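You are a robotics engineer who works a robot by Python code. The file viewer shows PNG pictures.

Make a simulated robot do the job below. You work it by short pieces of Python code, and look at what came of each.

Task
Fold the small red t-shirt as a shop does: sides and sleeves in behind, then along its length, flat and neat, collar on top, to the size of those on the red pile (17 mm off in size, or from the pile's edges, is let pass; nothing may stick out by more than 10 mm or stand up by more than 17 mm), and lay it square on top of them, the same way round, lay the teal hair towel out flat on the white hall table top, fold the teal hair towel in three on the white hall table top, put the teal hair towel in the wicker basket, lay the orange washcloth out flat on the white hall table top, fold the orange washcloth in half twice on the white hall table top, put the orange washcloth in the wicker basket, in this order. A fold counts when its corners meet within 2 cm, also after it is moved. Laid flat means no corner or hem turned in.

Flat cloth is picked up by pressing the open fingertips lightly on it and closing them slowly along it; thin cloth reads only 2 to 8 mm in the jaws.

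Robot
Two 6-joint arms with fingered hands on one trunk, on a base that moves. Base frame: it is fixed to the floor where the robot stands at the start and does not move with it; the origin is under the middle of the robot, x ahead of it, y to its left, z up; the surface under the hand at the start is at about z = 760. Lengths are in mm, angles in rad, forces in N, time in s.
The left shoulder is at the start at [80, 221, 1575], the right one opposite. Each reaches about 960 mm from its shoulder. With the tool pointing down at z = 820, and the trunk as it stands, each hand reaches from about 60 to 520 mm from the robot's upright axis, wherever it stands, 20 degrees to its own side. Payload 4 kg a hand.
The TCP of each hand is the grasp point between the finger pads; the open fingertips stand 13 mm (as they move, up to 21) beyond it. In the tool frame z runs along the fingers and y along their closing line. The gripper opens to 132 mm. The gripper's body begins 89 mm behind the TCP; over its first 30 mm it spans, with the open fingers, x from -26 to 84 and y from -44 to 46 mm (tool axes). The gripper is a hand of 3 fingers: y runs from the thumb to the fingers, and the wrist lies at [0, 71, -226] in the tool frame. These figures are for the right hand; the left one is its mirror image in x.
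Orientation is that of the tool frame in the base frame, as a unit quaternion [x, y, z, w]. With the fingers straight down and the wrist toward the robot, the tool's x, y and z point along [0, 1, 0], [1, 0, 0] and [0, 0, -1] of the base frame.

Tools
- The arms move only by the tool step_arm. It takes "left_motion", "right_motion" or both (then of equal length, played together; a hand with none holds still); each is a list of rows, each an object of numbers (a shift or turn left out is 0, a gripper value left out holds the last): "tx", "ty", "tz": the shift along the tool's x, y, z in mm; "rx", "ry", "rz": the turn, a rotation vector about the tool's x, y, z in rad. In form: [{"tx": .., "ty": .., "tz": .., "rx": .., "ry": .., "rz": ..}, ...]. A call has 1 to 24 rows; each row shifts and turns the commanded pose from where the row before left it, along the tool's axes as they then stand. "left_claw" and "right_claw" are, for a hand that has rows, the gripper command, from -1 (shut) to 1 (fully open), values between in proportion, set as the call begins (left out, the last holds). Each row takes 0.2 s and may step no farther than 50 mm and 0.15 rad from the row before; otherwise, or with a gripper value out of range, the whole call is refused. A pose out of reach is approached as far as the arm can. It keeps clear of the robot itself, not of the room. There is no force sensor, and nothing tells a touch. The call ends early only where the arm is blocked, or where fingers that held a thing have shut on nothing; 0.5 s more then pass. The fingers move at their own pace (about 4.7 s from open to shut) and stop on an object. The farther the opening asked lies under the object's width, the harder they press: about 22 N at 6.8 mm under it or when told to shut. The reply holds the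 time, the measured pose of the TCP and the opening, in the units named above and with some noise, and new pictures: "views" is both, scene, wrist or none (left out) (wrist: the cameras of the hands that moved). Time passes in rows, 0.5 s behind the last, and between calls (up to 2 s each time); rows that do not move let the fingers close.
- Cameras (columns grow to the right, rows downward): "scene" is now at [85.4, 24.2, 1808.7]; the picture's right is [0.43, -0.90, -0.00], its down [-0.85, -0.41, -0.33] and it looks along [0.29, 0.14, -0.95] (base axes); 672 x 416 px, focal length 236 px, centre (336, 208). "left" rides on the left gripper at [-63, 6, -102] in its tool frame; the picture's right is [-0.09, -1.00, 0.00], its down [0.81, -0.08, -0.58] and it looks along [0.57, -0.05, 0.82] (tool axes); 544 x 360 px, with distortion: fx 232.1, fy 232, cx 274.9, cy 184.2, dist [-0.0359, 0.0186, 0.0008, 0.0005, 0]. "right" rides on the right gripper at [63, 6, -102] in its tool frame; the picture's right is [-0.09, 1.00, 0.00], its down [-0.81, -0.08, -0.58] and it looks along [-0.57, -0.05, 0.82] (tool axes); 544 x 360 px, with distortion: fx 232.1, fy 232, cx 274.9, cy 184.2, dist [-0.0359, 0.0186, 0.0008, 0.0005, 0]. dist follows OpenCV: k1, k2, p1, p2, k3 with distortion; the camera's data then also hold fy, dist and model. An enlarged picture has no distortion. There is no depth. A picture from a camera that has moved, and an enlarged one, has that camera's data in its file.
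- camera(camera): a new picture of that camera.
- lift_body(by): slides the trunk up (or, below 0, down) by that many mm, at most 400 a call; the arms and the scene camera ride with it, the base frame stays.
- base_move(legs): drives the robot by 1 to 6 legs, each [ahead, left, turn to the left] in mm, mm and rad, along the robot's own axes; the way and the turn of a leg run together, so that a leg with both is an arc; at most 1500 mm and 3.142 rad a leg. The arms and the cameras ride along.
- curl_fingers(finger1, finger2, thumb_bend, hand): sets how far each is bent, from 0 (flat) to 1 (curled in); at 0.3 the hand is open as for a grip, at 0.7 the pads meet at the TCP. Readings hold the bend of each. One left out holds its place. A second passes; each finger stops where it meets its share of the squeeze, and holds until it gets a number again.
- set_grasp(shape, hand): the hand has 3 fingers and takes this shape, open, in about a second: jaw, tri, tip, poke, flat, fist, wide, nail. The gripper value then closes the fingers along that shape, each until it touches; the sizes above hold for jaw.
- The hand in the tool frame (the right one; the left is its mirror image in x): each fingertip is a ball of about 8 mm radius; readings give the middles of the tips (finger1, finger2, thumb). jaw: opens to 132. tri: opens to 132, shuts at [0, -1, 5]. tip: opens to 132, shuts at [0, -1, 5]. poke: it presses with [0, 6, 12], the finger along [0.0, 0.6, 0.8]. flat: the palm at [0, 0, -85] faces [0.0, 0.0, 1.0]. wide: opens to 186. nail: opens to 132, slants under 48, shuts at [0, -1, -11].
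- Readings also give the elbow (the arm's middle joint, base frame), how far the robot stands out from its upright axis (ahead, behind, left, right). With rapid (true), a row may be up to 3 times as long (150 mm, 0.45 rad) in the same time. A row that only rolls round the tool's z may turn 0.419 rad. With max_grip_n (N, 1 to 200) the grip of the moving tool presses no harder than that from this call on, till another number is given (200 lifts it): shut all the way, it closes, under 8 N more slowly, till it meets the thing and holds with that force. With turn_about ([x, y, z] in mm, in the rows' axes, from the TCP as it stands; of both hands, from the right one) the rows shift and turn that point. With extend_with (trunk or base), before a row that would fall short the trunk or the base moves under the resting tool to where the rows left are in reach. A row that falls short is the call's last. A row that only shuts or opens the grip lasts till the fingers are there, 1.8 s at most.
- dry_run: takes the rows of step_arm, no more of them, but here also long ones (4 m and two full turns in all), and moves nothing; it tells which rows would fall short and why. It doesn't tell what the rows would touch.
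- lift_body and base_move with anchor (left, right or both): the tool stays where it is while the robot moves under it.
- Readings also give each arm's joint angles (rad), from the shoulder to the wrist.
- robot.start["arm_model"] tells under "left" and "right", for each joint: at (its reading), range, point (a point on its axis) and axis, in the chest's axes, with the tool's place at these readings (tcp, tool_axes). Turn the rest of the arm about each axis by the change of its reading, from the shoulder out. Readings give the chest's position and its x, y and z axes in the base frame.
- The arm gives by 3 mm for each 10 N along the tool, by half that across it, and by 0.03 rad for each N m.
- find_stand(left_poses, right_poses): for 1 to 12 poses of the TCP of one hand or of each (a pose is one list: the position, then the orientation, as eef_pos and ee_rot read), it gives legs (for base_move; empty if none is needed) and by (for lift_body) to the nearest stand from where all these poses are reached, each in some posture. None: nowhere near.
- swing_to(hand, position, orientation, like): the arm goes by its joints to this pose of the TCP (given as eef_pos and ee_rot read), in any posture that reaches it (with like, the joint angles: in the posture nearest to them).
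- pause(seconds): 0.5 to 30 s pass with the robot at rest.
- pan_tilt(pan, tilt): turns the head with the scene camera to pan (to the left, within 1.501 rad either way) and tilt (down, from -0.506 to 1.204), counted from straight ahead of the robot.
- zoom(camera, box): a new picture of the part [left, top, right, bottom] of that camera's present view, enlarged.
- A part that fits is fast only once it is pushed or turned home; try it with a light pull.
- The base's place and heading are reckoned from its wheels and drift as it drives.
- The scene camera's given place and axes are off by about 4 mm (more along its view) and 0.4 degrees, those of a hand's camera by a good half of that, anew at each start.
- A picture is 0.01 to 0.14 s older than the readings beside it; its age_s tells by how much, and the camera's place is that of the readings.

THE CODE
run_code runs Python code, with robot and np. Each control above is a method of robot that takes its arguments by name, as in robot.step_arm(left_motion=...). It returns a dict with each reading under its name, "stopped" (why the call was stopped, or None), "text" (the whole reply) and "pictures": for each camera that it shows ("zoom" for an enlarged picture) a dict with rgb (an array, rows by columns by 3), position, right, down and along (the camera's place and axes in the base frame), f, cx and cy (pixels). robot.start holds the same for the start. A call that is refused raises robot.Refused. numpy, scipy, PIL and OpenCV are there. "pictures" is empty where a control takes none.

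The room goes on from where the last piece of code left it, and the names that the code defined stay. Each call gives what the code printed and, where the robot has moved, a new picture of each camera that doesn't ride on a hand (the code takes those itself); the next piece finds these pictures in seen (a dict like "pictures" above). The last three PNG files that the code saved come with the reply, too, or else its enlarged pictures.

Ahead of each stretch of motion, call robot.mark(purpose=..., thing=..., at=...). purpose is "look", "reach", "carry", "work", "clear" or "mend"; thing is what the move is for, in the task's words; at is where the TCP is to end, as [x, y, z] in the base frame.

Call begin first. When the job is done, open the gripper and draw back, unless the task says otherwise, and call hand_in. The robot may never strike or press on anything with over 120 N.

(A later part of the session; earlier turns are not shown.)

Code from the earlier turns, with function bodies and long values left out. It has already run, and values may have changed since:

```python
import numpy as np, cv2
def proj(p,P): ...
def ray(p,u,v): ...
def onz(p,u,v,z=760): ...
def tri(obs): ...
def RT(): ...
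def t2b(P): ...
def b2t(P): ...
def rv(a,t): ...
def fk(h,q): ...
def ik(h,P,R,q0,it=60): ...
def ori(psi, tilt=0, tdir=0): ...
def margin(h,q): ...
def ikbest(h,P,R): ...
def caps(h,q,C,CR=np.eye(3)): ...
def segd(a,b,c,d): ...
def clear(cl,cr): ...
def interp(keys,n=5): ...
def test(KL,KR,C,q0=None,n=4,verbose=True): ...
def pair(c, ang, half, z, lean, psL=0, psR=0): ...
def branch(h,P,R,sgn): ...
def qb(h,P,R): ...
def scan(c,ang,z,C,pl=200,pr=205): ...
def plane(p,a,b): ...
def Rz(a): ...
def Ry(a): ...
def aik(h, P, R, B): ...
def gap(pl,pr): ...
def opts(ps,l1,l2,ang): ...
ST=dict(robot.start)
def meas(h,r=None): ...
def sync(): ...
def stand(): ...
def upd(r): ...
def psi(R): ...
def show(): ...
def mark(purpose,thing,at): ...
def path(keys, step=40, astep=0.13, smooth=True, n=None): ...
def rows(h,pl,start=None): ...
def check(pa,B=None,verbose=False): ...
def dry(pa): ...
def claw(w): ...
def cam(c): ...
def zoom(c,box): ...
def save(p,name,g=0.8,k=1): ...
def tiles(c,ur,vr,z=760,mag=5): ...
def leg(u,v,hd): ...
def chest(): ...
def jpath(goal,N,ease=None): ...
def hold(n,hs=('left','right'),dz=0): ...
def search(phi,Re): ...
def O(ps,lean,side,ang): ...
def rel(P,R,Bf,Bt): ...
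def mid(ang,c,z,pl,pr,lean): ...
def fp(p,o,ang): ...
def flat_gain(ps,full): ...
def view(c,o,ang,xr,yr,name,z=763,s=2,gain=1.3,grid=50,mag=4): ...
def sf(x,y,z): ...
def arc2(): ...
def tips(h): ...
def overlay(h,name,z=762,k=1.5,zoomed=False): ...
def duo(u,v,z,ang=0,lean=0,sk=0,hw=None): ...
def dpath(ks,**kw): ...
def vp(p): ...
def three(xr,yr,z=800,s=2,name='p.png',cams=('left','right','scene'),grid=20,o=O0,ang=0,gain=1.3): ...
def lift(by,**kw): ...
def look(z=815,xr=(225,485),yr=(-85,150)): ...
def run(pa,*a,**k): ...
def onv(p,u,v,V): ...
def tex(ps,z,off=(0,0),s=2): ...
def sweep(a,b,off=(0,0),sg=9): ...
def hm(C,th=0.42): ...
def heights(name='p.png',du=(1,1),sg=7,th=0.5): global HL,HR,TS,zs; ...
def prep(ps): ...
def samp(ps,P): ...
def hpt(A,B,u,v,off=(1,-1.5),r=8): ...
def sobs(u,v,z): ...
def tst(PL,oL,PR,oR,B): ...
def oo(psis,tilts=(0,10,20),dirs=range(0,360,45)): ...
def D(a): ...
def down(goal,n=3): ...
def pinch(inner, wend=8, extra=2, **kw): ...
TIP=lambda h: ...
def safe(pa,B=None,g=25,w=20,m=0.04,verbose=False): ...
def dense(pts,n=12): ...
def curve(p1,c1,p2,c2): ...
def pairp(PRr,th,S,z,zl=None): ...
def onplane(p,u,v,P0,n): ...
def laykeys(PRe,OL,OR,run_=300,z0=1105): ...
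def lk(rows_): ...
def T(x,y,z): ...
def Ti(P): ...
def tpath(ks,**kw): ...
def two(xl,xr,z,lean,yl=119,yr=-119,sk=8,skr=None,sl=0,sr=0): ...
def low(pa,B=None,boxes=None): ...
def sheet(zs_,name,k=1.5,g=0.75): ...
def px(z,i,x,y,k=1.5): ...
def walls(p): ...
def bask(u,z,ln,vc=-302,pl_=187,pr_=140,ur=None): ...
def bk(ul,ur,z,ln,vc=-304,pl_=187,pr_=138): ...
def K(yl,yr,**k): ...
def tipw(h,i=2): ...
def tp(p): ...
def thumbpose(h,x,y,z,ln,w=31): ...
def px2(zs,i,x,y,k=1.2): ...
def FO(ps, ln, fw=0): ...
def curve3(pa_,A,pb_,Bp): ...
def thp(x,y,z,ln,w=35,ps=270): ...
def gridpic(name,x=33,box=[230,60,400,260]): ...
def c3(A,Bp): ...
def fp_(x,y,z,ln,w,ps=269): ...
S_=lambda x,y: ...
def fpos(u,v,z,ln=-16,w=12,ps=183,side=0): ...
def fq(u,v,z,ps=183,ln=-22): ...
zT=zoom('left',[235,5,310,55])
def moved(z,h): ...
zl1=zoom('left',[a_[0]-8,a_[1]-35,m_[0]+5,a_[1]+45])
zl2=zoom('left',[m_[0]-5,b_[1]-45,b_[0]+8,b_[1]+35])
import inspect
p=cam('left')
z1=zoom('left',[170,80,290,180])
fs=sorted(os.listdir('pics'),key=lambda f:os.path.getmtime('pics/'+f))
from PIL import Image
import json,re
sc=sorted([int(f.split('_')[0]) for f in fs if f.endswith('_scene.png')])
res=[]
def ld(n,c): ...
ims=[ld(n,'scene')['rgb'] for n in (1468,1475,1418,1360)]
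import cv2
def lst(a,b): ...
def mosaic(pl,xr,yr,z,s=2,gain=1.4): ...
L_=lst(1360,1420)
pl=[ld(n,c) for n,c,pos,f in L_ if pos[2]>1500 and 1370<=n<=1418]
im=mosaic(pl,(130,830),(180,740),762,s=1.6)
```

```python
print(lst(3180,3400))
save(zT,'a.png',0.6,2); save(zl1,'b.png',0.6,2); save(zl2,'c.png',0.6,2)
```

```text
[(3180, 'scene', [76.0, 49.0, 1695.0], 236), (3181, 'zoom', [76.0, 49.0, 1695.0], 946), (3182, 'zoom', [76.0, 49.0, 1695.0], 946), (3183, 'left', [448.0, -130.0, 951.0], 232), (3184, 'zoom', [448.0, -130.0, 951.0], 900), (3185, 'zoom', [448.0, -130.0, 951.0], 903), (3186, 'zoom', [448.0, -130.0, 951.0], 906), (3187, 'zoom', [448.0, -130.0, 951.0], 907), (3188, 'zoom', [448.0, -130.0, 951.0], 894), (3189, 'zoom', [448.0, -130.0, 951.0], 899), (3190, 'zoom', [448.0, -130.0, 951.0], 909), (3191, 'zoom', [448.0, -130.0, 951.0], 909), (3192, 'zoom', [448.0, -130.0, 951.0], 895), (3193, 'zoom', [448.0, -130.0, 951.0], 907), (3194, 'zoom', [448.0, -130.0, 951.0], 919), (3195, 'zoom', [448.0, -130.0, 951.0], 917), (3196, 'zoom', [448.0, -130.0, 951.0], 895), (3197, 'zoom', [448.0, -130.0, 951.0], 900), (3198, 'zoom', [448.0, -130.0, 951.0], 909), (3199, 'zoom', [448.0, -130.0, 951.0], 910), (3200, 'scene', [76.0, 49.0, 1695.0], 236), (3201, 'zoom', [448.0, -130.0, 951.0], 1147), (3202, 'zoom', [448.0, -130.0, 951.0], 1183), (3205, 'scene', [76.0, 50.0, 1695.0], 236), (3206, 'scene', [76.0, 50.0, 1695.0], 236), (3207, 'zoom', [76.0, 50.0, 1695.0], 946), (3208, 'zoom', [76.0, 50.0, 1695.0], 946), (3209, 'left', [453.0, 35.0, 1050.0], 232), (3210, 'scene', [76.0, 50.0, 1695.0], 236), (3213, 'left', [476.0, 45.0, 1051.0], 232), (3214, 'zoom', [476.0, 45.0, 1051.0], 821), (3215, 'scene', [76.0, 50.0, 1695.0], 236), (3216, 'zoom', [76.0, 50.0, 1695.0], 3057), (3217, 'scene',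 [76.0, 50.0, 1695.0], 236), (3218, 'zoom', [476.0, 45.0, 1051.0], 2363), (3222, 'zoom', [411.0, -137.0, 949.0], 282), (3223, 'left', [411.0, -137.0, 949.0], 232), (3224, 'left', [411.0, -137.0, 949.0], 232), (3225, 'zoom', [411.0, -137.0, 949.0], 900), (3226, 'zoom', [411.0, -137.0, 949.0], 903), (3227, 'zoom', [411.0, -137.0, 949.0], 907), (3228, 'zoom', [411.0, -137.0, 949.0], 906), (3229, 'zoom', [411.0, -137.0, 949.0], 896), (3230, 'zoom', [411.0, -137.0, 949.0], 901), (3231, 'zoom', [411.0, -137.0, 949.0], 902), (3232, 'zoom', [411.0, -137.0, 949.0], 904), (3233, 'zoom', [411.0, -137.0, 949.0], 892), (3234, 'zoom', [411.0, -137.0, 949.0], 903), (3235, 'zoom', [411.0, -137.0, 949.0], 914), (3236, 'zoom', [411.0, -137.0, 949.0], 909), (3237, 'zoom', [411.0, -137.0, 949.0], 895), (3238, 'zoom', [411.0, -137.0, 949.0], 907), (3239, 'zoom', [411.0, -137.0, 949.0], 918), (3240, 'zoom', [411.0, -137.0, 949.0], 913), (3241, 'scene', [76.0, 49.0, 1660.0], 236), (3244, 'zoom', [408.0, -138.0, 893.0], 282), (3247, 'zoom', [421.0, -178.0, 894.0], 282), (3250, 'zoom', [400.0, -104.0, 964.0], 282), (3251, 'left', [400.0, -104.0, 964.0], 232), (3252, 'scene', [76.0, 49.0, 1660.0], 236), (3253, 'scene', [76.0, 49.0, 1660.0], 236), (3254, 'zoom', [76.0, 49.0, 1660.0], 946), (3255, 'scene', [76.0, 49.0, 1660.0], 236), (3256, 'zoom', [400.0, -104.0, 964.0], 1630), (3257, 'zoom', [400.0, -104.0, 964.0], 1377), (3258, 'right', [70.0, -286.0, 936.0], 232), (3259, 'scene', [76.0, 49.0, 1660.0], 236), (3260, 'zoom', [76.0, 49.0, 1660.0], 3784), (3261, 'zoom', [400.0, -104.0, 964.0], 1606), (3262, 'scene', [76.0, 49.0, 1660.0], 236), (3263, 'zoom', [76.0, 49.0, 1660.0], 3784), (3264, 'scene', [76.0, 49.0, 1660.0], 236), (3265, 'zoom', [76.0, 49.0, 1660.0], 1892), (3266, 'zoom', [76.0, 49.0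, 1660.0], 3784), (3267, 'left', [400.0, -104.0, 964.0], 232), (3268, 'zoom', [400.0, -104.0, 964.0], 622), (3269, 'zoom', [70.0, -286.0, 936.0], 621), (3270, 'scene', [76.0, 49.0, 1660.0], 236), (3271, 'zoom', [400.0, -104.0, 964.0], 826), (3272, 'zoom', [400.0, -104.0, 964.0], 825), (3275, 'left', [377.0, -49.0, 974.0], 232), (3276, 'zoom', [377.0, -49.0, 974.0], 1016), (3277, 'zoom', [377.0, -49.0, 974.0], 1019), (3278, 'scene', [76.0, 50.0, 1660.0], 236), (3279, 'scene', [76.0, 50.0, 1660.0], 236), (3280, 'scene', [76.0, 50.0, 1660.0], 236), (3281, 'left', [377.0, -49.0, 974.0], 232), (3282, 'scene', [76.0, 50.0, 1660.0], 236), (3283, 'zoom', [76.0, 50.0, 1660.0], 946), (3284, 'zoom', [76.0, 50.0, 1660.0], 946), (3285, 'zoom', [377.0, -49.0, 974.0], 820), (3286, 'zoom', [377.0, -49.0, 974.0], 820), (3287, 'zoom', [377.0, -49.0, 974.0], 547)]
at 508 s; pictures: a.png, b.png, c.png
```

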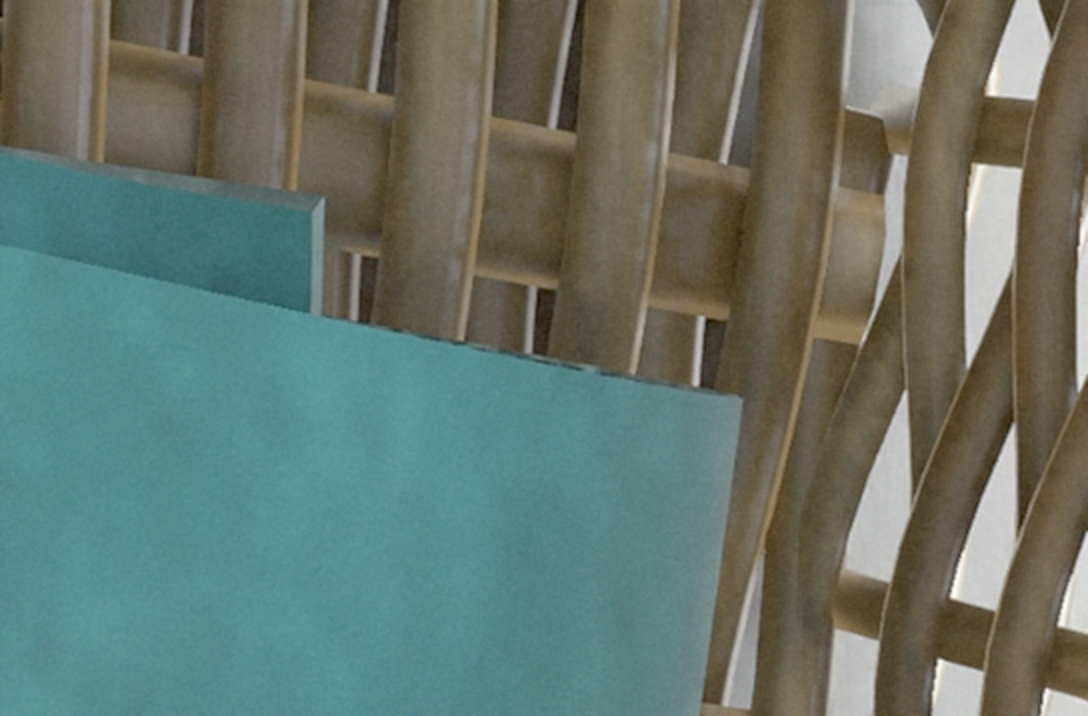

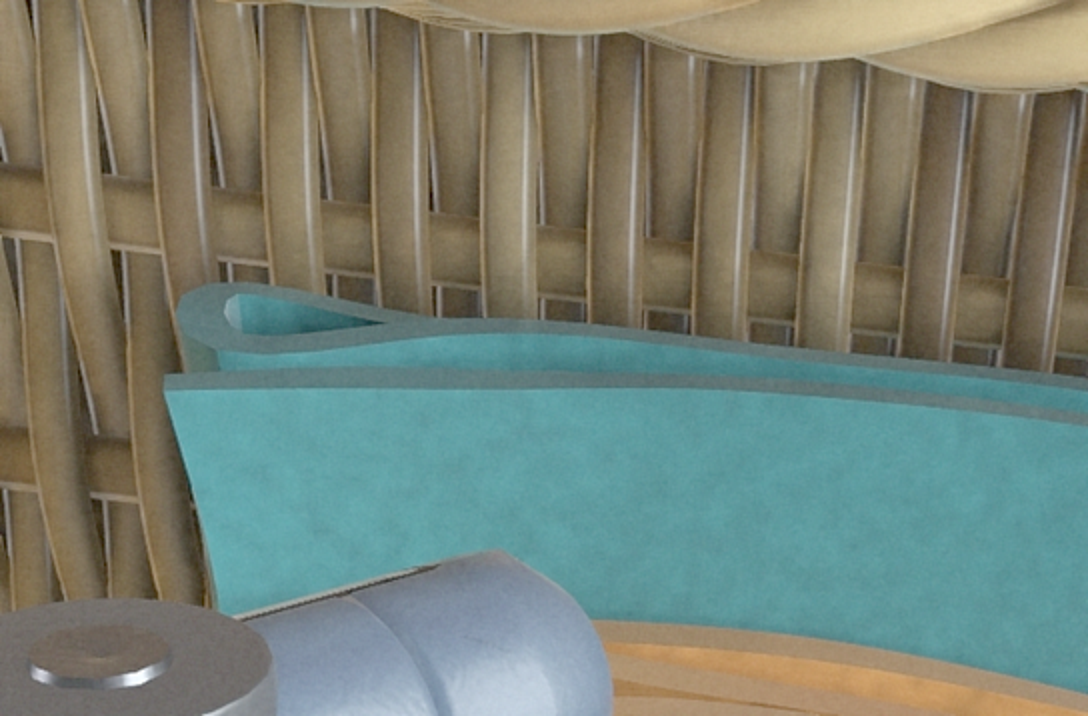

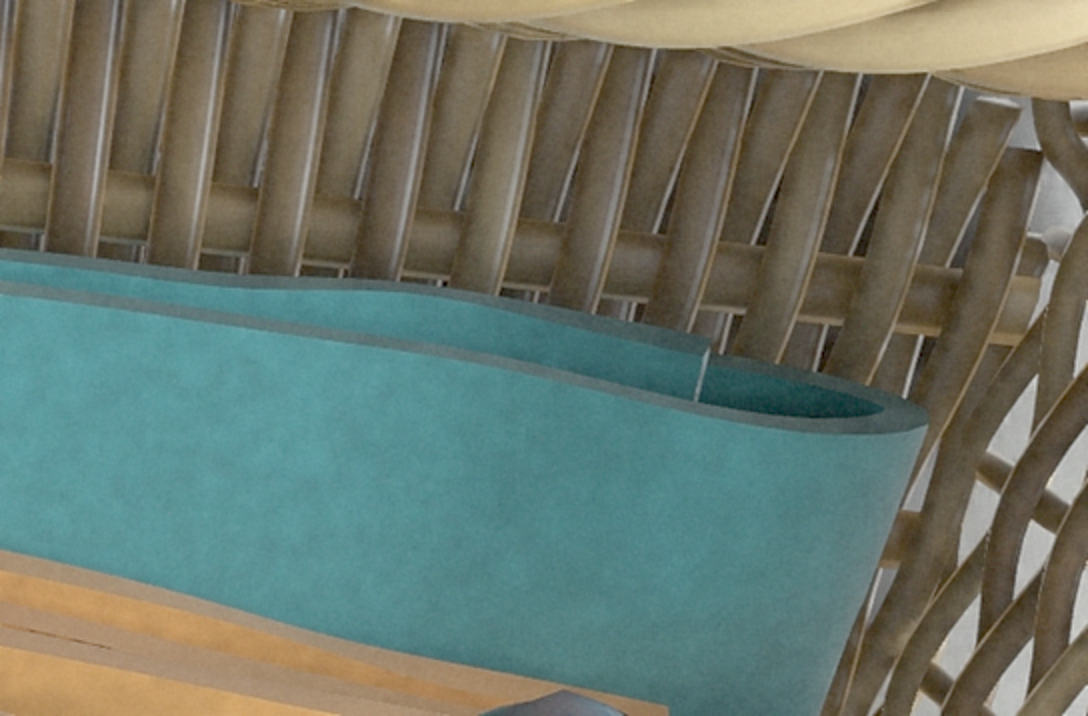

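```python
q=ld(3261,'zoom')
A_=np.stack([q['right'],q['down'],q['along']],1); B_=np.stack([zT['right'],zT['down'],zT['along']],1)
Rtb=B_@np.linalg.inv(A_); ttb=zT['position']-Rtb@q['position']
print(np.round(Rtb,4),ttb)
def ldt(n,c):
    d_=ld(n,c); d_['position']=Rtb@d_['position']+ttb
    for k in ('right','down','along'): d_[k]=Rtb@d_[k]
    return d_
print(ldt(3276,'zoom')['position'],zl1['position'])
print('inner',tri([(zT,159,101.5),(zl2,353.5,172.5)]))
print('far apex',tri([(zT,370.5,199),(zl2,464,210)]))
qa=ldt(3271,'zoom'); qb=ldt(3272,'zoom')
save(qa,'a.png',0.6,2); save(qb,'b.png',0.6,2); save(ldt(3214,'zoom'),'c.png',0.6,2)
```

```text
[[ 1.   0.1 -0. ]
 [-0.1  1.   0. ]
 [ 0.  -0.   1. ]] [ 0. -0.  0.]
[ 365.5 -103.5  974. ] [ 365.5 -103.5  974. ]
inner (array([ 439.2, -160.2,  780.7]), [np.float64(0.5384708736929187), np.float64(0.5384708736929502)])
far apex (array([ 463. , -165.2,  780.6]), [np.float64(0.5289801843631605), np.float64(0.5289801843630796)])
at 508 s; pictures: a.png, b.png, c.png
```

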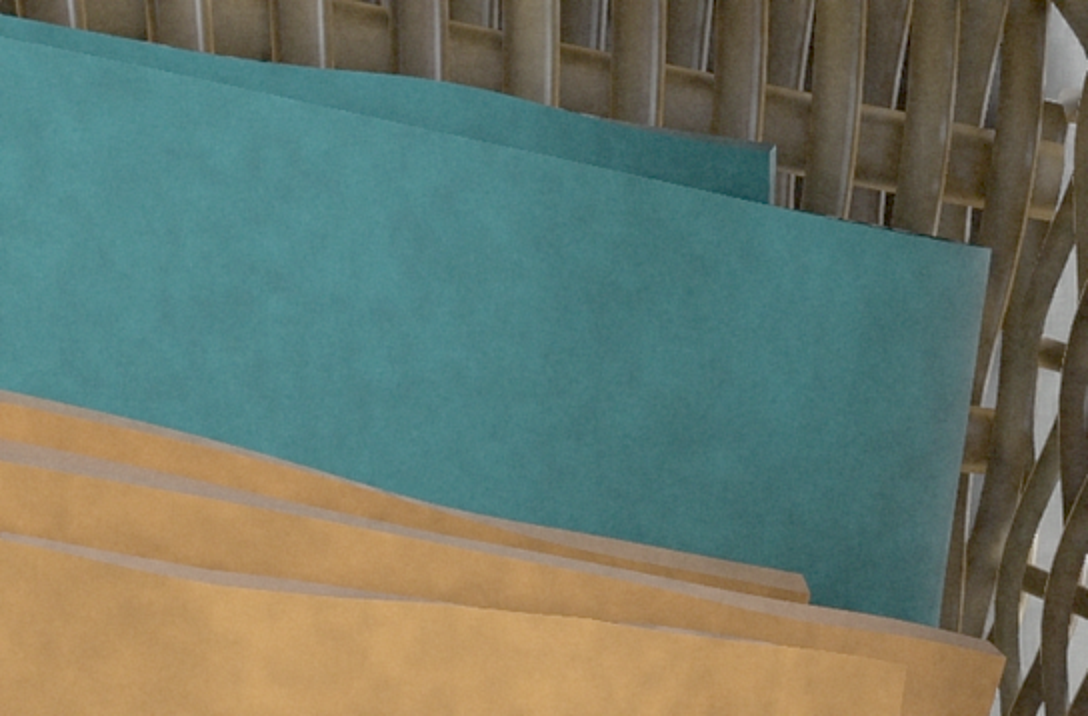

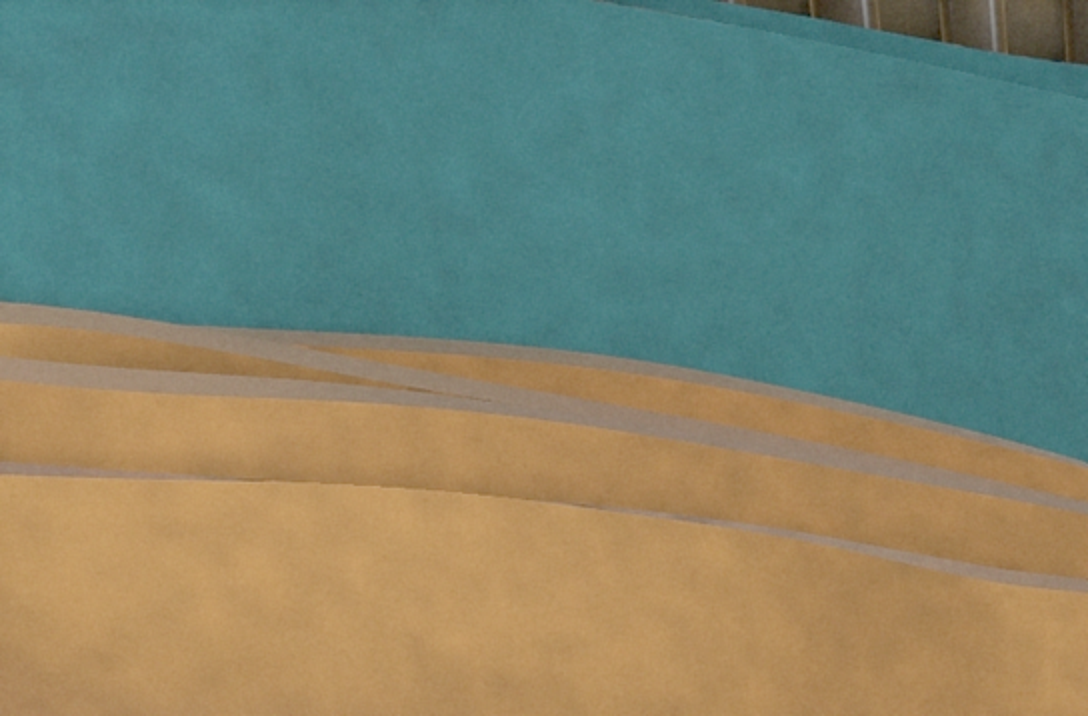

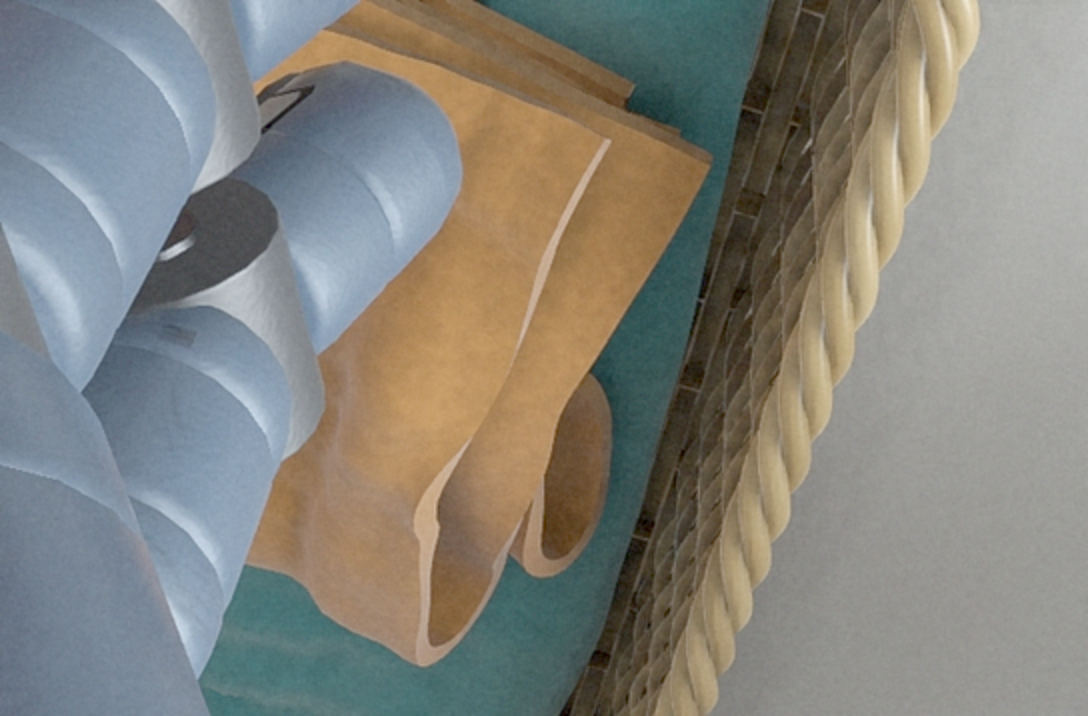

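```python
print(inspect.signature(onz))
for z in (778,781,784): print('near apex mid',z,onz(zl1,101,156,z))
for z in (786,790,794): print('top corner',z,onz(zl1,83,191,z))
q2=ldt(3268,'zoom'); q3=ldt(3267,'left'); q4=ldt(3213,'left')
save(q3,'a.png',0.6,2); save(q4,'b.png',0.6,2); save(q2,'c.png',0.6,2)
```

```text
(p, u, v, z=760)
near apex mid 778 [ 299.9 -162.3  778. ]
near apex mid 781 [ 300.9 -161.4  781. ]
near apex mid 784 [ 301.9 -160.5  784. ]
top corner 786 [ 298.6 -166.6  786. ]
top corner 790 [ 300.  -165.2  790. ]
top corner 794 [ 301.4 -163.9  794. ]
at 508 s; pictures: a.png, b.png, c.png
```

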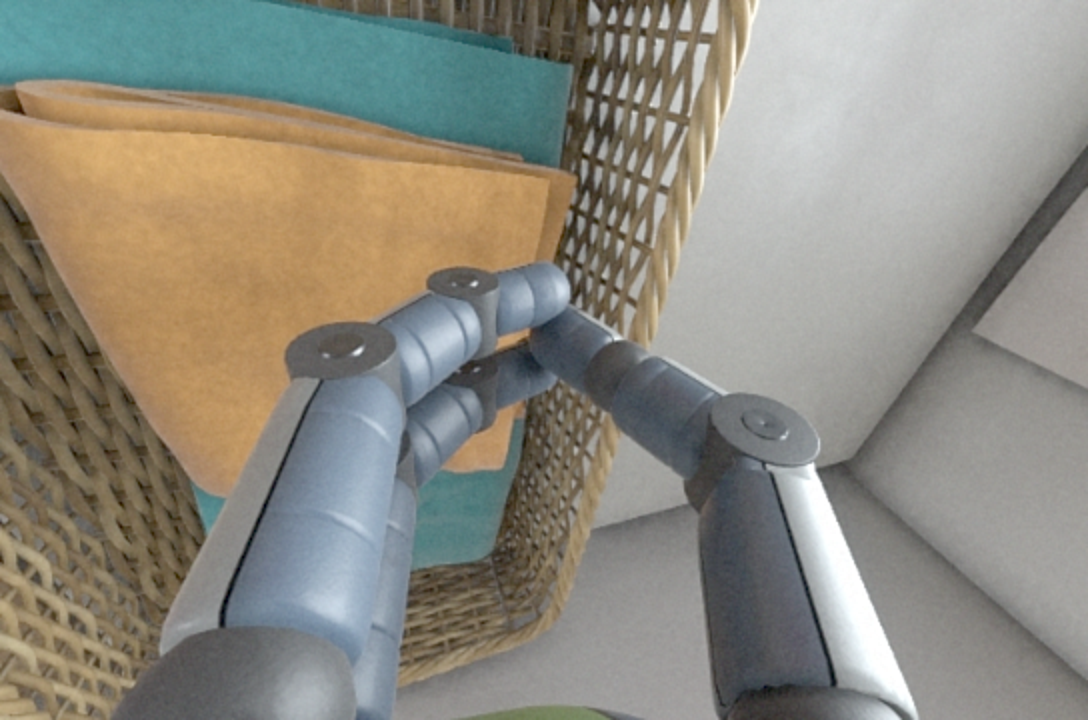

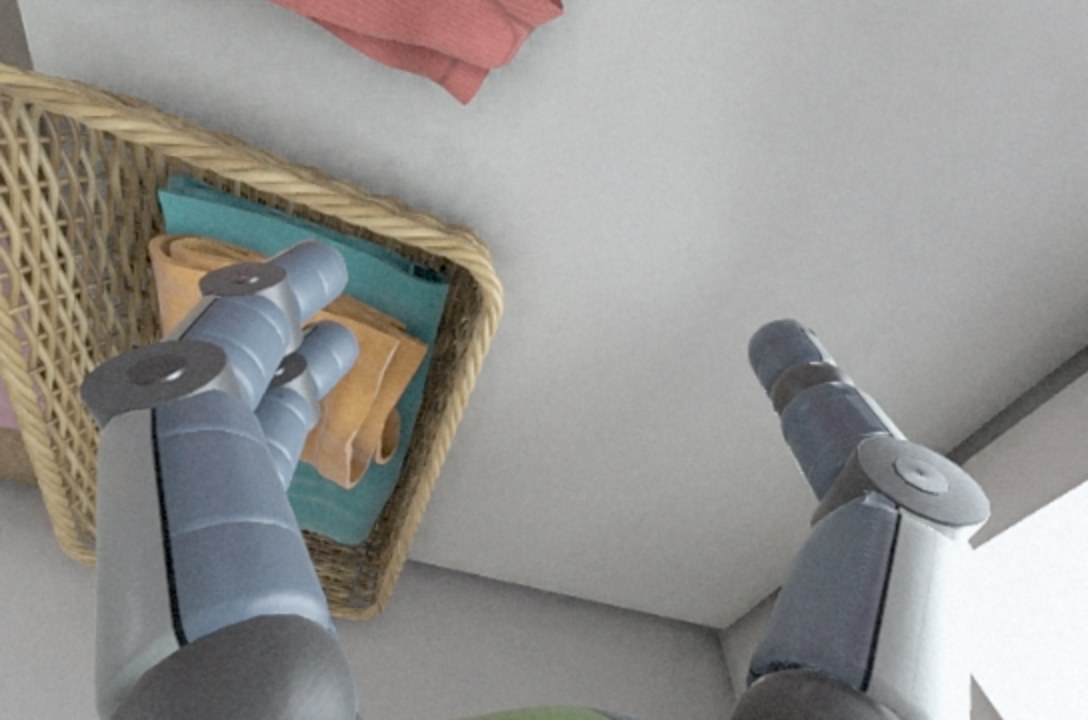

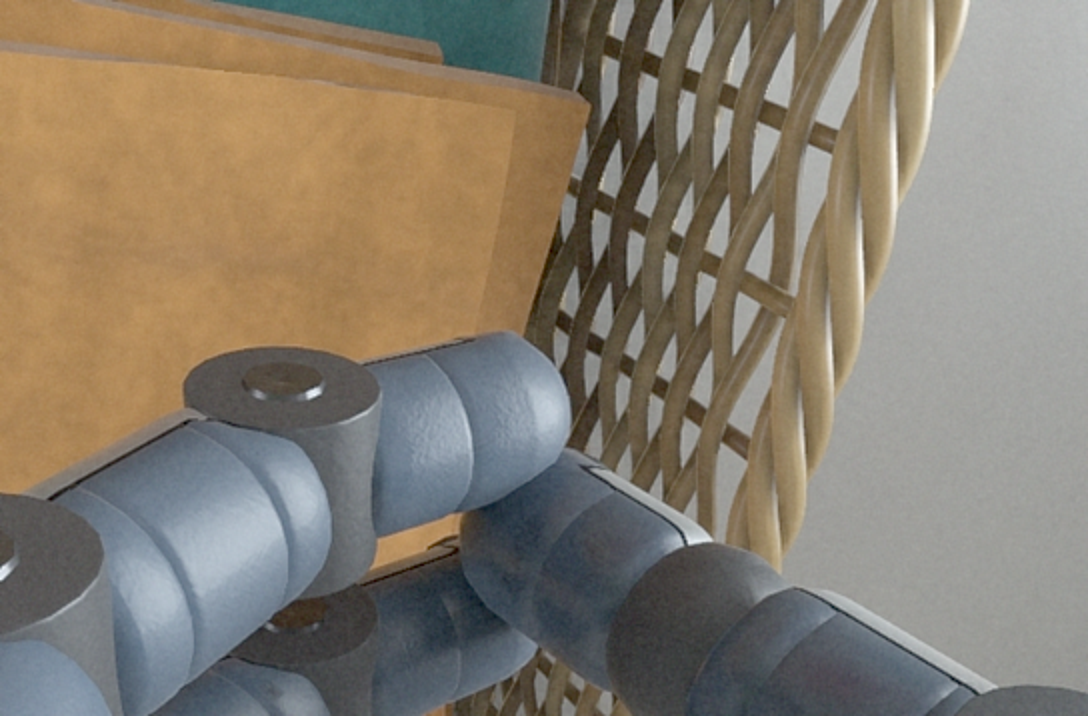

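```python
L_=lst(1470,1960)
import itertools
grp=[(k,[(n,c,f) for n,c,_,f in g]) for k,g in itertools.groupby(L_,key=lambda x:tuple(x[2]))]
for k,g in grp:
    if k[2]<1400: print(np.round(Rtb@np.array(k)).tolist(),g[0],len(g),[x for x in g if x[1]!='zoom'][:2], [x[0] for x in g if x[2]>1000 or 240<x[2]<850])
```

```text
[266.0, 519.0, 877.0] (1473, 'zoom', 687) 1 [] [1473]
[345.0, 162.0, 877.0] (1474, 'zoom', 686) 1 [] [1474]
[576.0, 584.0, 902.0] (1478, 'left', 232) 21 [(1478, 'left', 232)] []
[654.0, 227.0, 903.0] (1499, 'right', 232) 21 [(1499, 'right', 232)] []
[576.0, 584.0, 902.0] (1525, 'left', 232) 1 [(1525, 'left', 232)] []
[654.0, 227.0, 903.0] (1526, 'right', 232) 1 [(1526, 'right', 232)] []
[597.0, 588.0, 891.0] (1532, 'left', 232) 21 [(1532, 'left', 232)] []
[676.0, 228.0, 891.0] (1553, 'right', 232) 26 [(1553, 'right', 232)] []
[597.0, 588.0, 891.0] (1584, 'left', 232) 1 [(1584, 'left', 232)] []
[676.0, 228.0, 891.0] (1585, 'right', 232) 1 [(1585, 'right', 232)] []
[622.0, 595.0, 925.0] (1589, 'left', 232) 25 [(1589, 'left', 232)] []
[699.0, 243.0, 924.0] (1614, 'right', 232) 25 [(1614, 'right', 232)] []
[622.0, 595.0, 925.0] (1644, 'left', 232) 1 [(1644, 'left', 232)] []
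[699.0, 243.0, 924.0] (1645, 'right', 232) 1 [(1645, 'right', 232)] []
[622.0, 595.0, 925.0] (1647, 'left', 232) 14 [(1647, 'left', 232)] []
[699.0, 243.0, 924.0] (1661, 'right', 232) 13 [(1661, 'right', 232)] []
[622.0, 595.0, 925.0] (1674, 'left', 232) 2 [(1674, 'left', 232)] [1675]
[707.0, 612.0, 904.0] (1679, 'left', 232) 20 [(1679, 'left', 232)] []
[791.0, 282.0, 898.0] (1699, 'right', 232) 20 [(1699, 'right', 232)] []
[691.0, 608.0, 882.0] (1724, 'zoom', 687) 1 [] [1724]
[769.0, 277.0, 878.0] (1725, 'zoom', 686) 1 [] [1725]
[387.0, 533.0, 885.0] (1732, 'left', 232) 20 [(1732, 'left', 232)] []
[465.0, 189.0, 886.0] (1752, 'right', 232) 21 [(1752, 'right', 232)] []
[387.0, 533.0, 885.0] (1778, 'left', 232) 1 [(1778, 'left', 232)] []
[465.0, 189.0, 886.0] (1779, 'right', 232) 1 [(1779, 'right', 232)] []
[365.0, 534.0, 856.0] (1783, 'left', 232) 20 [(1783, 'left', 232)] []
[444.0, 180.0, 857.0] (1803, 'right', 232) 20 [(1803, 'right', 232)] []
[365.0, 534.0, 856.0] (1828, 'left', 232) 1 [(1828, 'left', 232)] []
[444.0, 180.0, 857.0] (1829, 'right', 232) 1 [(1829, 'right', 232)] []
[359.0, 532.0, 866.0] (1835, 'left', 232) 20 [(1835, 'left', 232)] []
[434.0, 177.0, 867.0] (1855, 'right', 232) 20 [(1855, 'right', 232)] []
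[359.0, 532.0, 866.0] (1880, 'left', 232) 1 [(1880, 'left', 232)] []
[434.0, 177.0, 867.0] (1881, 'right', 232) 1 [(1881, 'right', 232)] []
[359.0, 532.0, 866.0] (1883, 'zoom', 622) 1 [] [1883]
[434.0, 177.0, 867.0] (1884, 'zoom', 621) 1 [] [1884]
[359.0, 532.0, 866.0] (1885, 'zoom', 1152) 1 [] [1885]
[434.0, 177.0, 867.0] (1886, 'zoom', 1155) 1 [] [1886]
[383.0, 546.0, 936.0] (1889, 'left', 232) 21 [(1889, 'left', 232)] []
[467.0, 178.0, 936.0] (1910, 'right', 232) 26 [(1910, 'right', 232)] []
[383.0, 546.0, 936.0] (1941, 'left', 232) 1 [(1941, 'left', 232)] []
[467.0, 178.0, 936.0] (1942, 'right', 232) 1 [(1942, 'right', 232)] []
[383.0, 546.0, 936.0] (1944, 'zoom', 1023) 1 [] [1944]
[467.0, 178.0, 936.0] (1945, 'zoom', 1024) 1 [] [1945]
[383.0, 546.0, 936.0] (1946, 'zoom', 1014) 1 [] [1946]
[467.0, 178.0, 936.0] (1947, 'zoom', 1015) 1 [] [1947]
at 508 s; pictures: none, as the robot has not moved
```

```python
L_=lst(1940,2200)
grp=[(k,[(n,c,f) for n,c,_,f in g]) for k,g in itertools.groupby(L_,key=lambda x:tuple(x[2]))]
for k,g in grp:
    if k[2]<1400: print(np.round(Rtb@np.array(k)).tolist(),len(g),[x[:2] for x in g if x[1]!='zoom'][:2], [x[0] for x in g if x[2]>1000 or 240<x[2]<850])
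sel=[(n,c) for n,c,pos,f in L_ if c in('left','right')]
def cs(sel,name,k=0.62,nc=4,g=0.7):
    ims=[]
    for n,c in sel:
        im=ld(n,c)['rgb']; im=(255*(im/255.)**g).astype(np.uint8); im=cv2.resize(im,(int(544*k),int(360*k)),interpolation=cv2.INTER_AREA).copy()
        cv2.putText(im,f'{n}{c[0]}',(3,15),0,0.5,(255,255,0),1); ims.append(im)
    while len(ims)%nc: ims.append(ims[0]*0)
    Image.fromarray(np.vstack([np.hstack(ims[i:i+nc]) for i in range(0,len(ims),nc)])).save(name)
print(len(sel)); cs(sel[:16],'a.png'); cs(sel[16:32],'b.png')
```

```text
[383.0, 546.0, 936.0] 1 [(1941, 'left')] []
[467.0, 178.0, 936.0] 1 [(1942, 'right')] []
[383.0, 546.0, 936.0] 1 [] [1944]
[467.0, 178.0, 936.0] 1 [] [1945]
[383.0, 546.0, 936.0] 1 [] [1946]
[467.0, 178.0, 936.0] 1 [] [1947]
[401.0, 536.0, 902.0] 20 [(1964, 'left')] []
[446.0, 200.0, 899.0] 20 [(1984, 'right')] []
[417.0, 541.0, 878.0] 1 [] [2009]
[462.0, 199.0, 874.0] 1 [] [2010]
[453.0, 329.0, 1138.0] 1 [(2015, 'left')] []
[607.0, 36.0, 1141.0] 1 [(2016, 'right')] []
[453.0, 329.0, 1138.0] 1 [(2019, 'left')] []
[607.0, 36.0, 1141.0] 1 [(2020, 'right')] []
[426.0, -125.0, 1139.0] 1 [(2023, 'left')] []
[396.0, -453.0, 1140.0] 1 [(2024, 'right')] []
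[426.0, -125.0, 1139.0] 13 [(2025, 'left')] []
[396.0, -453.0, 1140.0] 17 [(2038, 'right')] []
[426.0, -125.0, 1139.0] 13 [(2058, 'left')] []
[396.0, -453.0, 1140.0] 16 [(2071, 'right')] []
[327.0, -124.0, 906.0] 1 [(2093, 'left')] []
[293.0, -456.0, 912.0] 1 [(2094, 'right')] []
[327.0, -124.0, 906.0] 26 [(2095, 'left')] []
[293.0, -456.0, 912.0] 26 [(2121, 'right')] []
[312.0, -123.0, 902.0] 1 [(2155, 'left')] []
[282.0, -457.0, 908.0] 1 [(2156, 'right')] []
[312.0, -123.0, 902.0] 26 [(2157, 'left')] []
[282.0, -457.0, 908.0] 18 [(2183, 'right')] []
22
at 508 s; pictures: a.png, b.png
```

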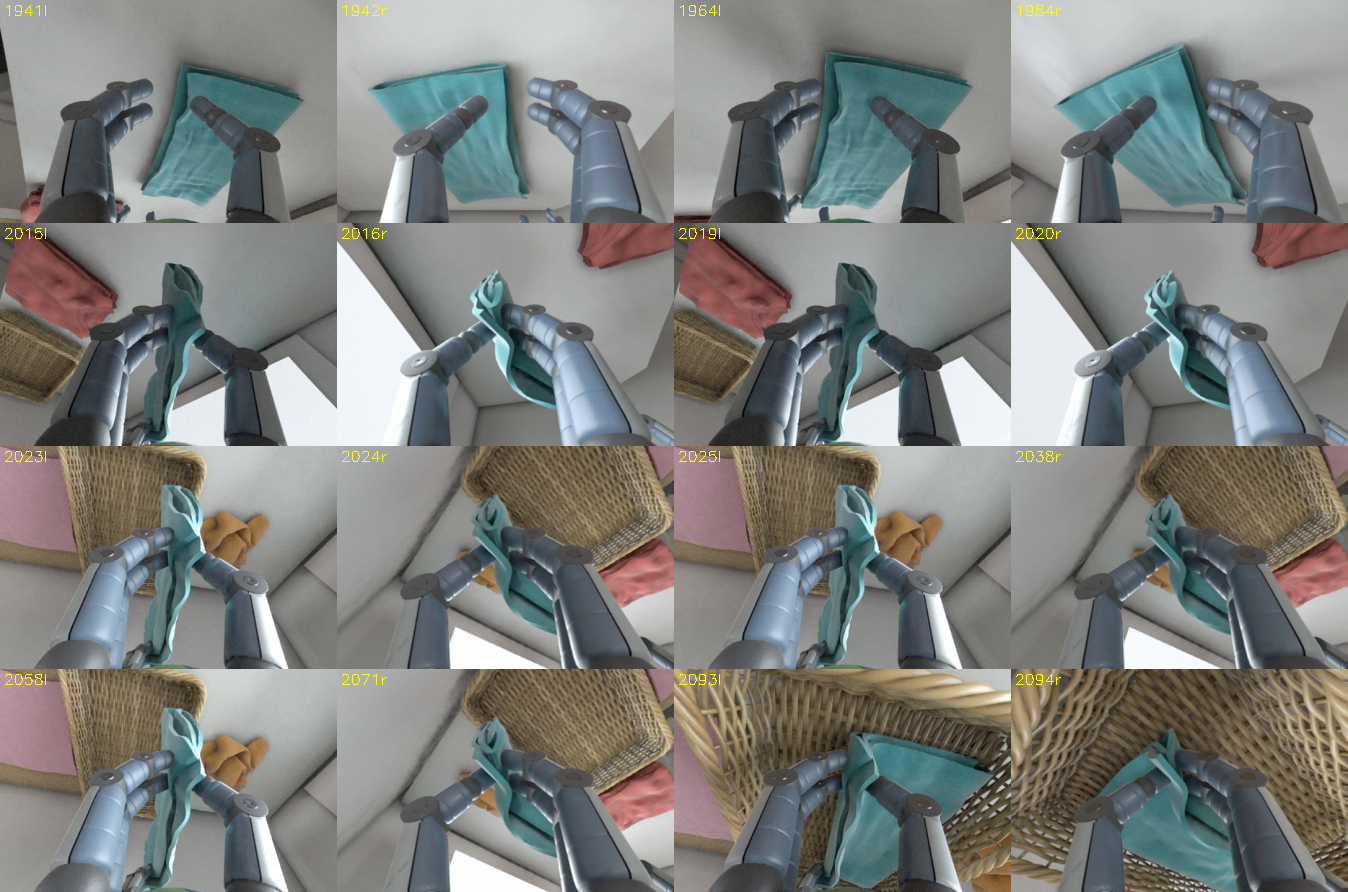

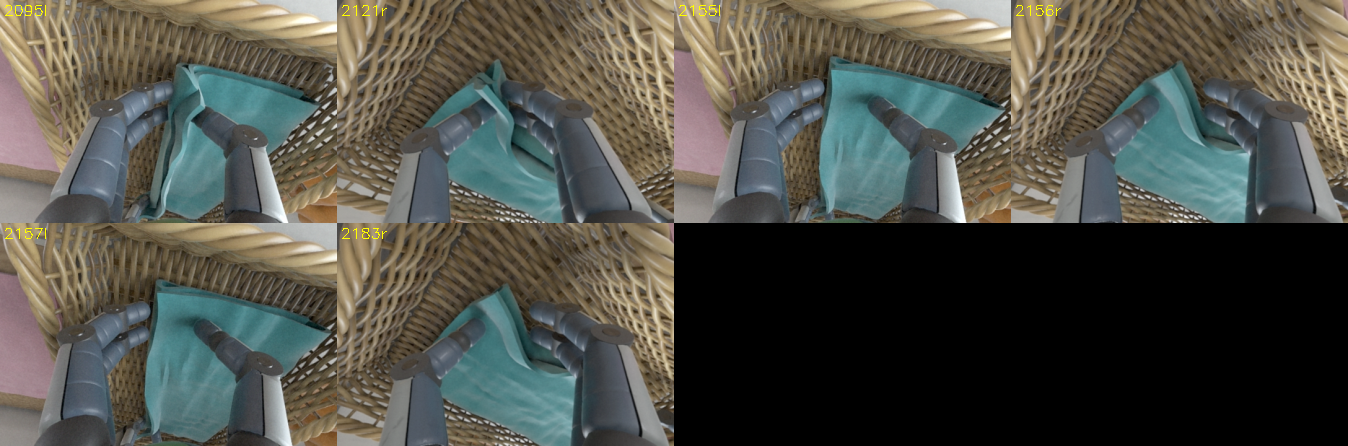

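```python
def synth(ns,ref,box,k=6,g=0.7):
    # mosaic the zooms of one camera place into a pinhole view of ref's box
    R0_=ldt(*ref); xs=np.arange(box[0],box[2],1/k); ys=np.arange(box[1],box[3],1/k)
    Xx,Yy=np.meshgrid(xs,ys)
    D=(Xx[...,None]-R0_['cx'])/R0_['f']*R0_['right']+(Yy[...,None]-R0_['cy'])/R0_['f']*R0_['down']+R0_['along']
    out=np.zeros(Xx.shape+(3,),np.uint8)
    for q in sorted([ldt(*x) for x in ns],key=lambda q:q['f']):
        zz=D@q['along']; mx=(q['f']*(D@q['right'])/zz+q['cx']-0.5).astype(np.float32); my=(q['f']*(D@q['down'])/zz+q['cy']-0.5).astype(np.float32)
        h_,w_=q['rgb'].shape[:2]; ok=(zz>0)&(mx>1)&(mx<w_-2)&(my>1)&(my<h_-2)
        out[ok]=cv2.remap(q['rgb'],mx,my,cv2.INTER_CUBIC)[ok]
    o=dict(R0_); o['rgb']=out; o['f']=R0_['f']*k; o['cx']=(R0_['cx']-box[0])*k; o['cy']=(R0_['cy']-box[1])*k
    for kk in ('dist','fy','model'): o.pop(kk,None)
    return o
def grpof(n,c):
    pos=np.array(ld(n,c)['position'])
    return [(m,cc) for m,cc,pp,f in lst(n-40,n+40) if np.linalg.norm(np.array(pp)-pos)<1.6]
sa=synth(grpof(1941,'left'),(1941,'left'),(270,80,510,190),5)
sb=synth(grpof(1942,'right'),(1942,'right'),(40,80,300,190),5)
sc_=synth(grpof(2157,'left'),(2157,'left'),(230,70,545,200),4)
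sd=synth(grpof(2095,'left'),(2095,'left'),(260,80,545,210),4.4)
def stack(pl,name,g=0.7):
    W=max(q['rgb'].shape[1] for q in pl)
    im=np.vstack([np.pad(q['rgb'],((0,4),(0,W-q['rgb'].shape[1]),(0,0))) for q in pl])
    Image.fromarray((255*(im/255.)**g).astype(np.uint8)).save(name)
stack([sa,sb],'a.png'); stack([sd,sc_],'b.png')
se=synth(grpof(2058,'left'),(2058,'left'),(220,90,380,230),4.2)
sf=synth(grpof(2071,'right'),(2071,'right'),(170,100,330,240),4.2)
Image.fromarray((255*(np.hstack([se['rgb'],sf['rgb']])/255.)**0.7).astype(np.uint8)).save('c.png')
```

```text
at 508 s; pictures: a.png, b.png, c.png
```

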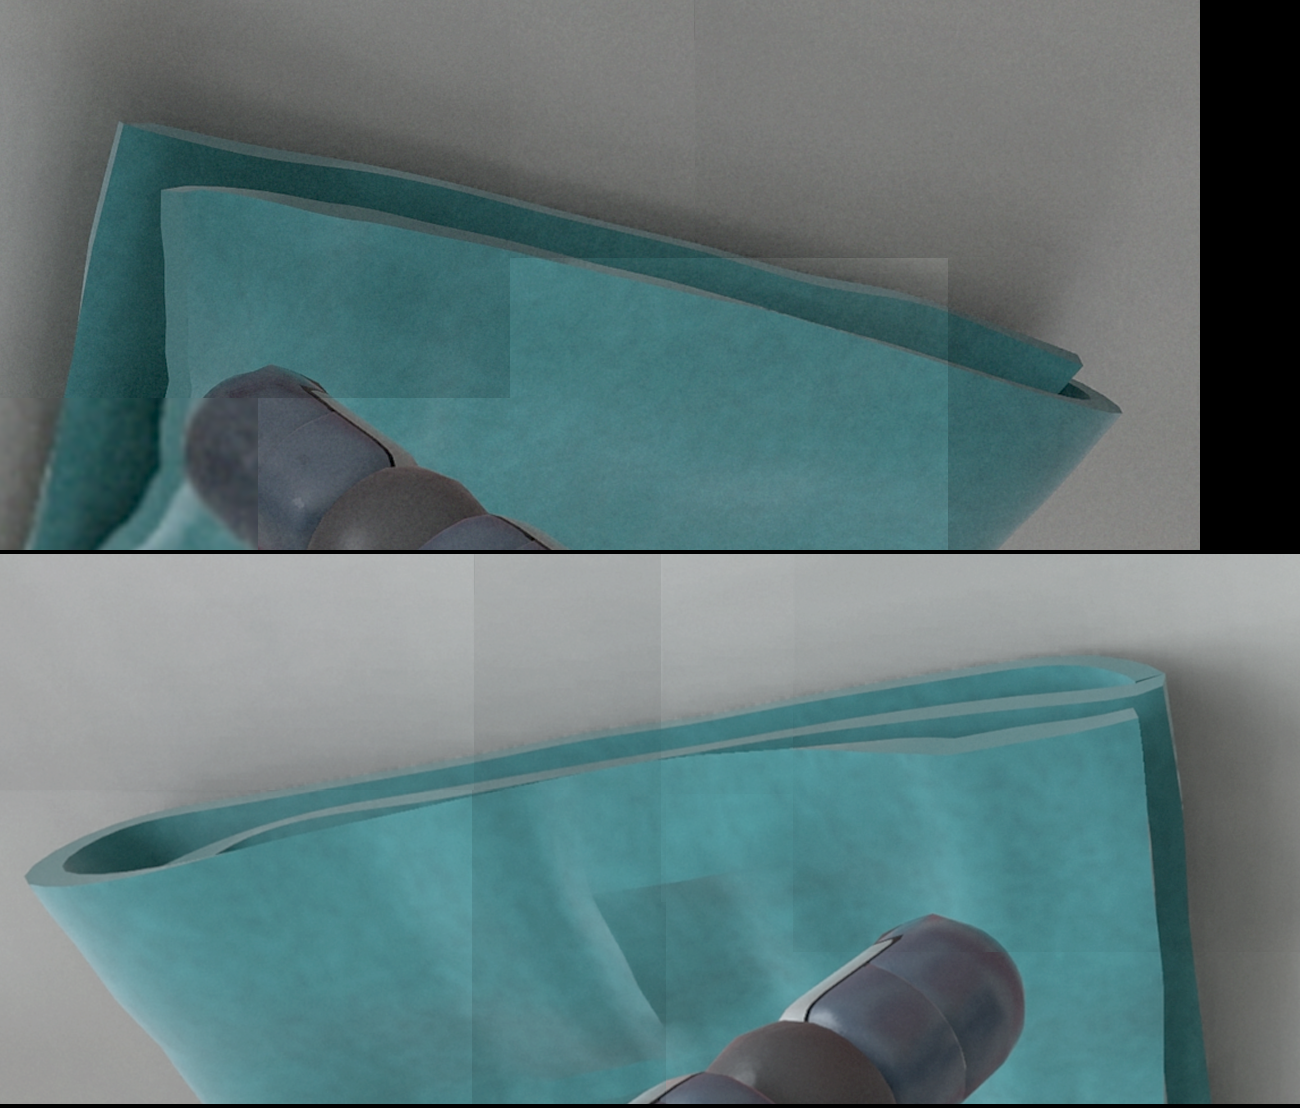

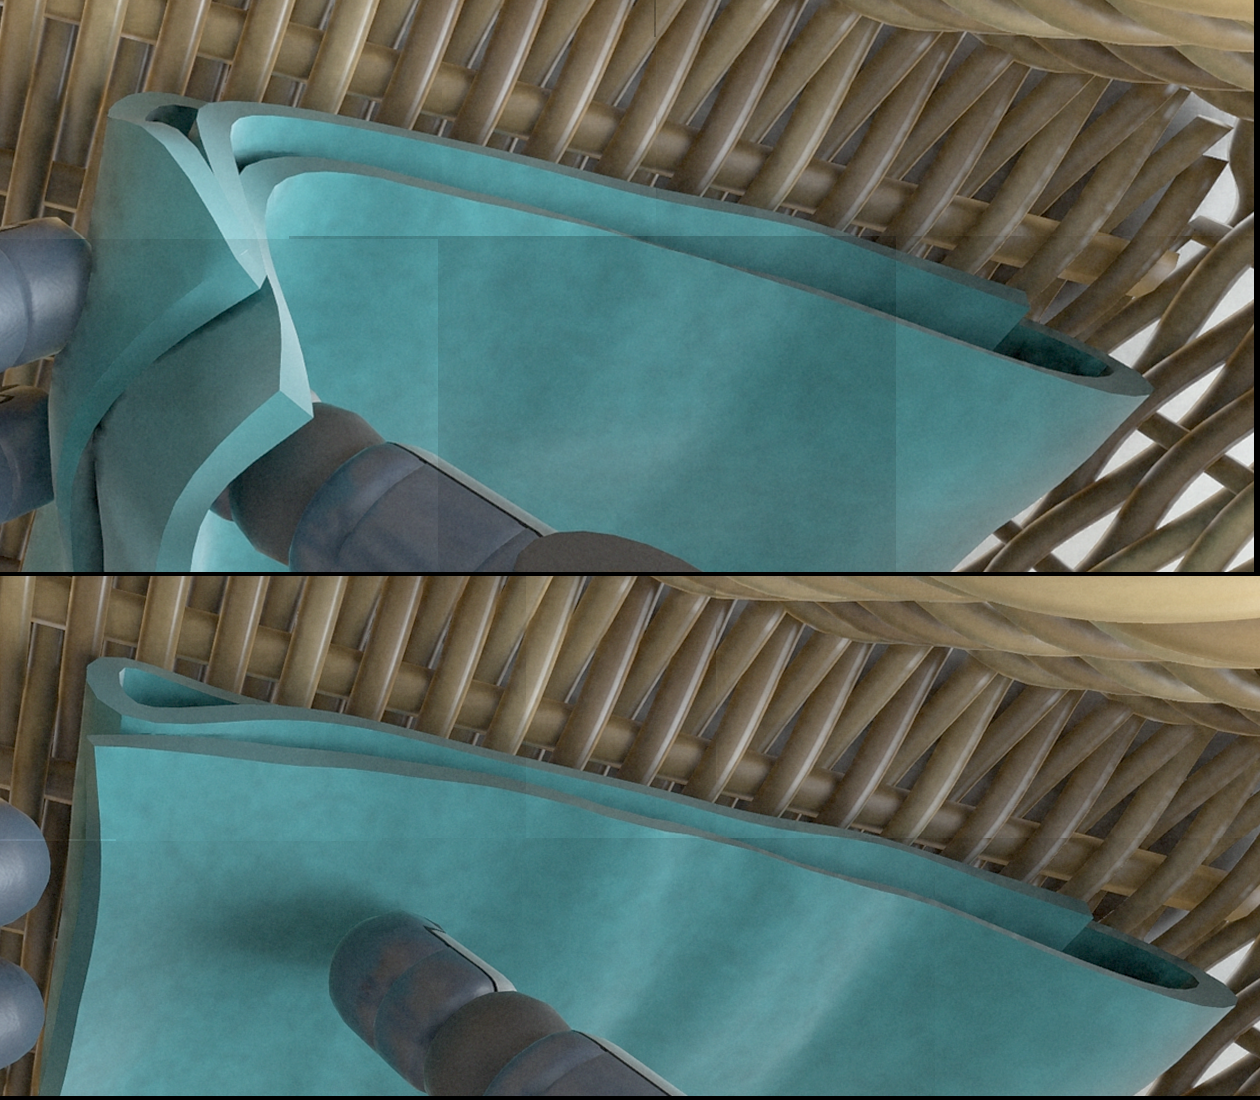

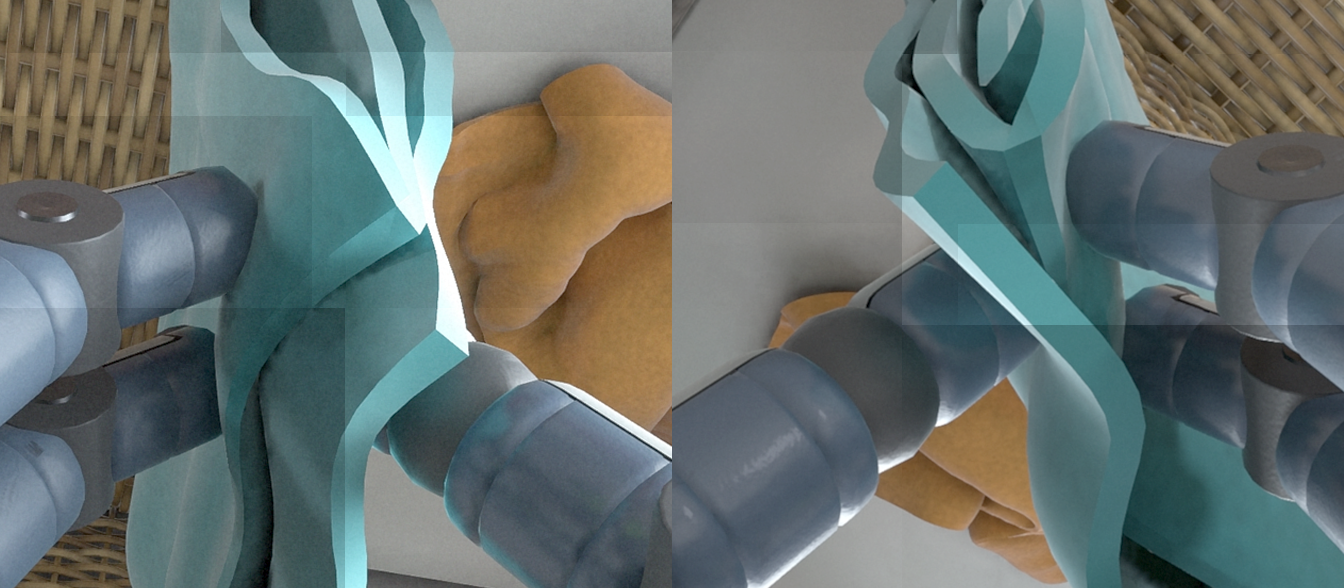

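```python
print('table L: near',onz(sa,120,125,770),'top',onz(sa,162,190,778),'inner',onz(sa,1082,362,768),'far',onz(sa,1122,412,769))
print('table R: near',onz(sb,1165,676-554,770),'top',onz(sb,1137,712-554,778),'far',onz(sb,26,880-554,769))
print('basket held: inner',onz(sd,1028,298,780.7),'far',onz(sd,1152,392,780.6))
print('basket rel: near',onz(sc_,88,672-576,781),'top',onz(sc_,92,740-576,790),'inner',onz(sc_,1093,910-576,780.7),'far',onz(sc_,1236,1003-576,780.6))
L_=lst(2750,3210)
sel=[(n,c) for n,c,pos,f in L_ if c=='left']
print(len(sel)); cs(sel[-32:-16],'a.png'); cs(sel[-16:],'b.png')
```

```text
table L: near [416.9 508.4 770. ] top [424.9 505.  778. ] inner [575.1 544.6 768. ] far [588.3 541.4 769. ]
table R: near [467.7 225.1 770. ] top [471.5 227.6 778. ] far [646.2 256.4 769. ]
basket held: inner [ 446.7 -159.   780.7] far [ 470.8 -166.7  780.6]
basket rel: near [ 298.5 -159.5  781. ] top [ 301.2 -164.6  790. ] inner [ 437.7 -158.3  780.7] far [ 467.2 -166.2  780.6]
37
at 508 s; pictures: a.png, b.png
```

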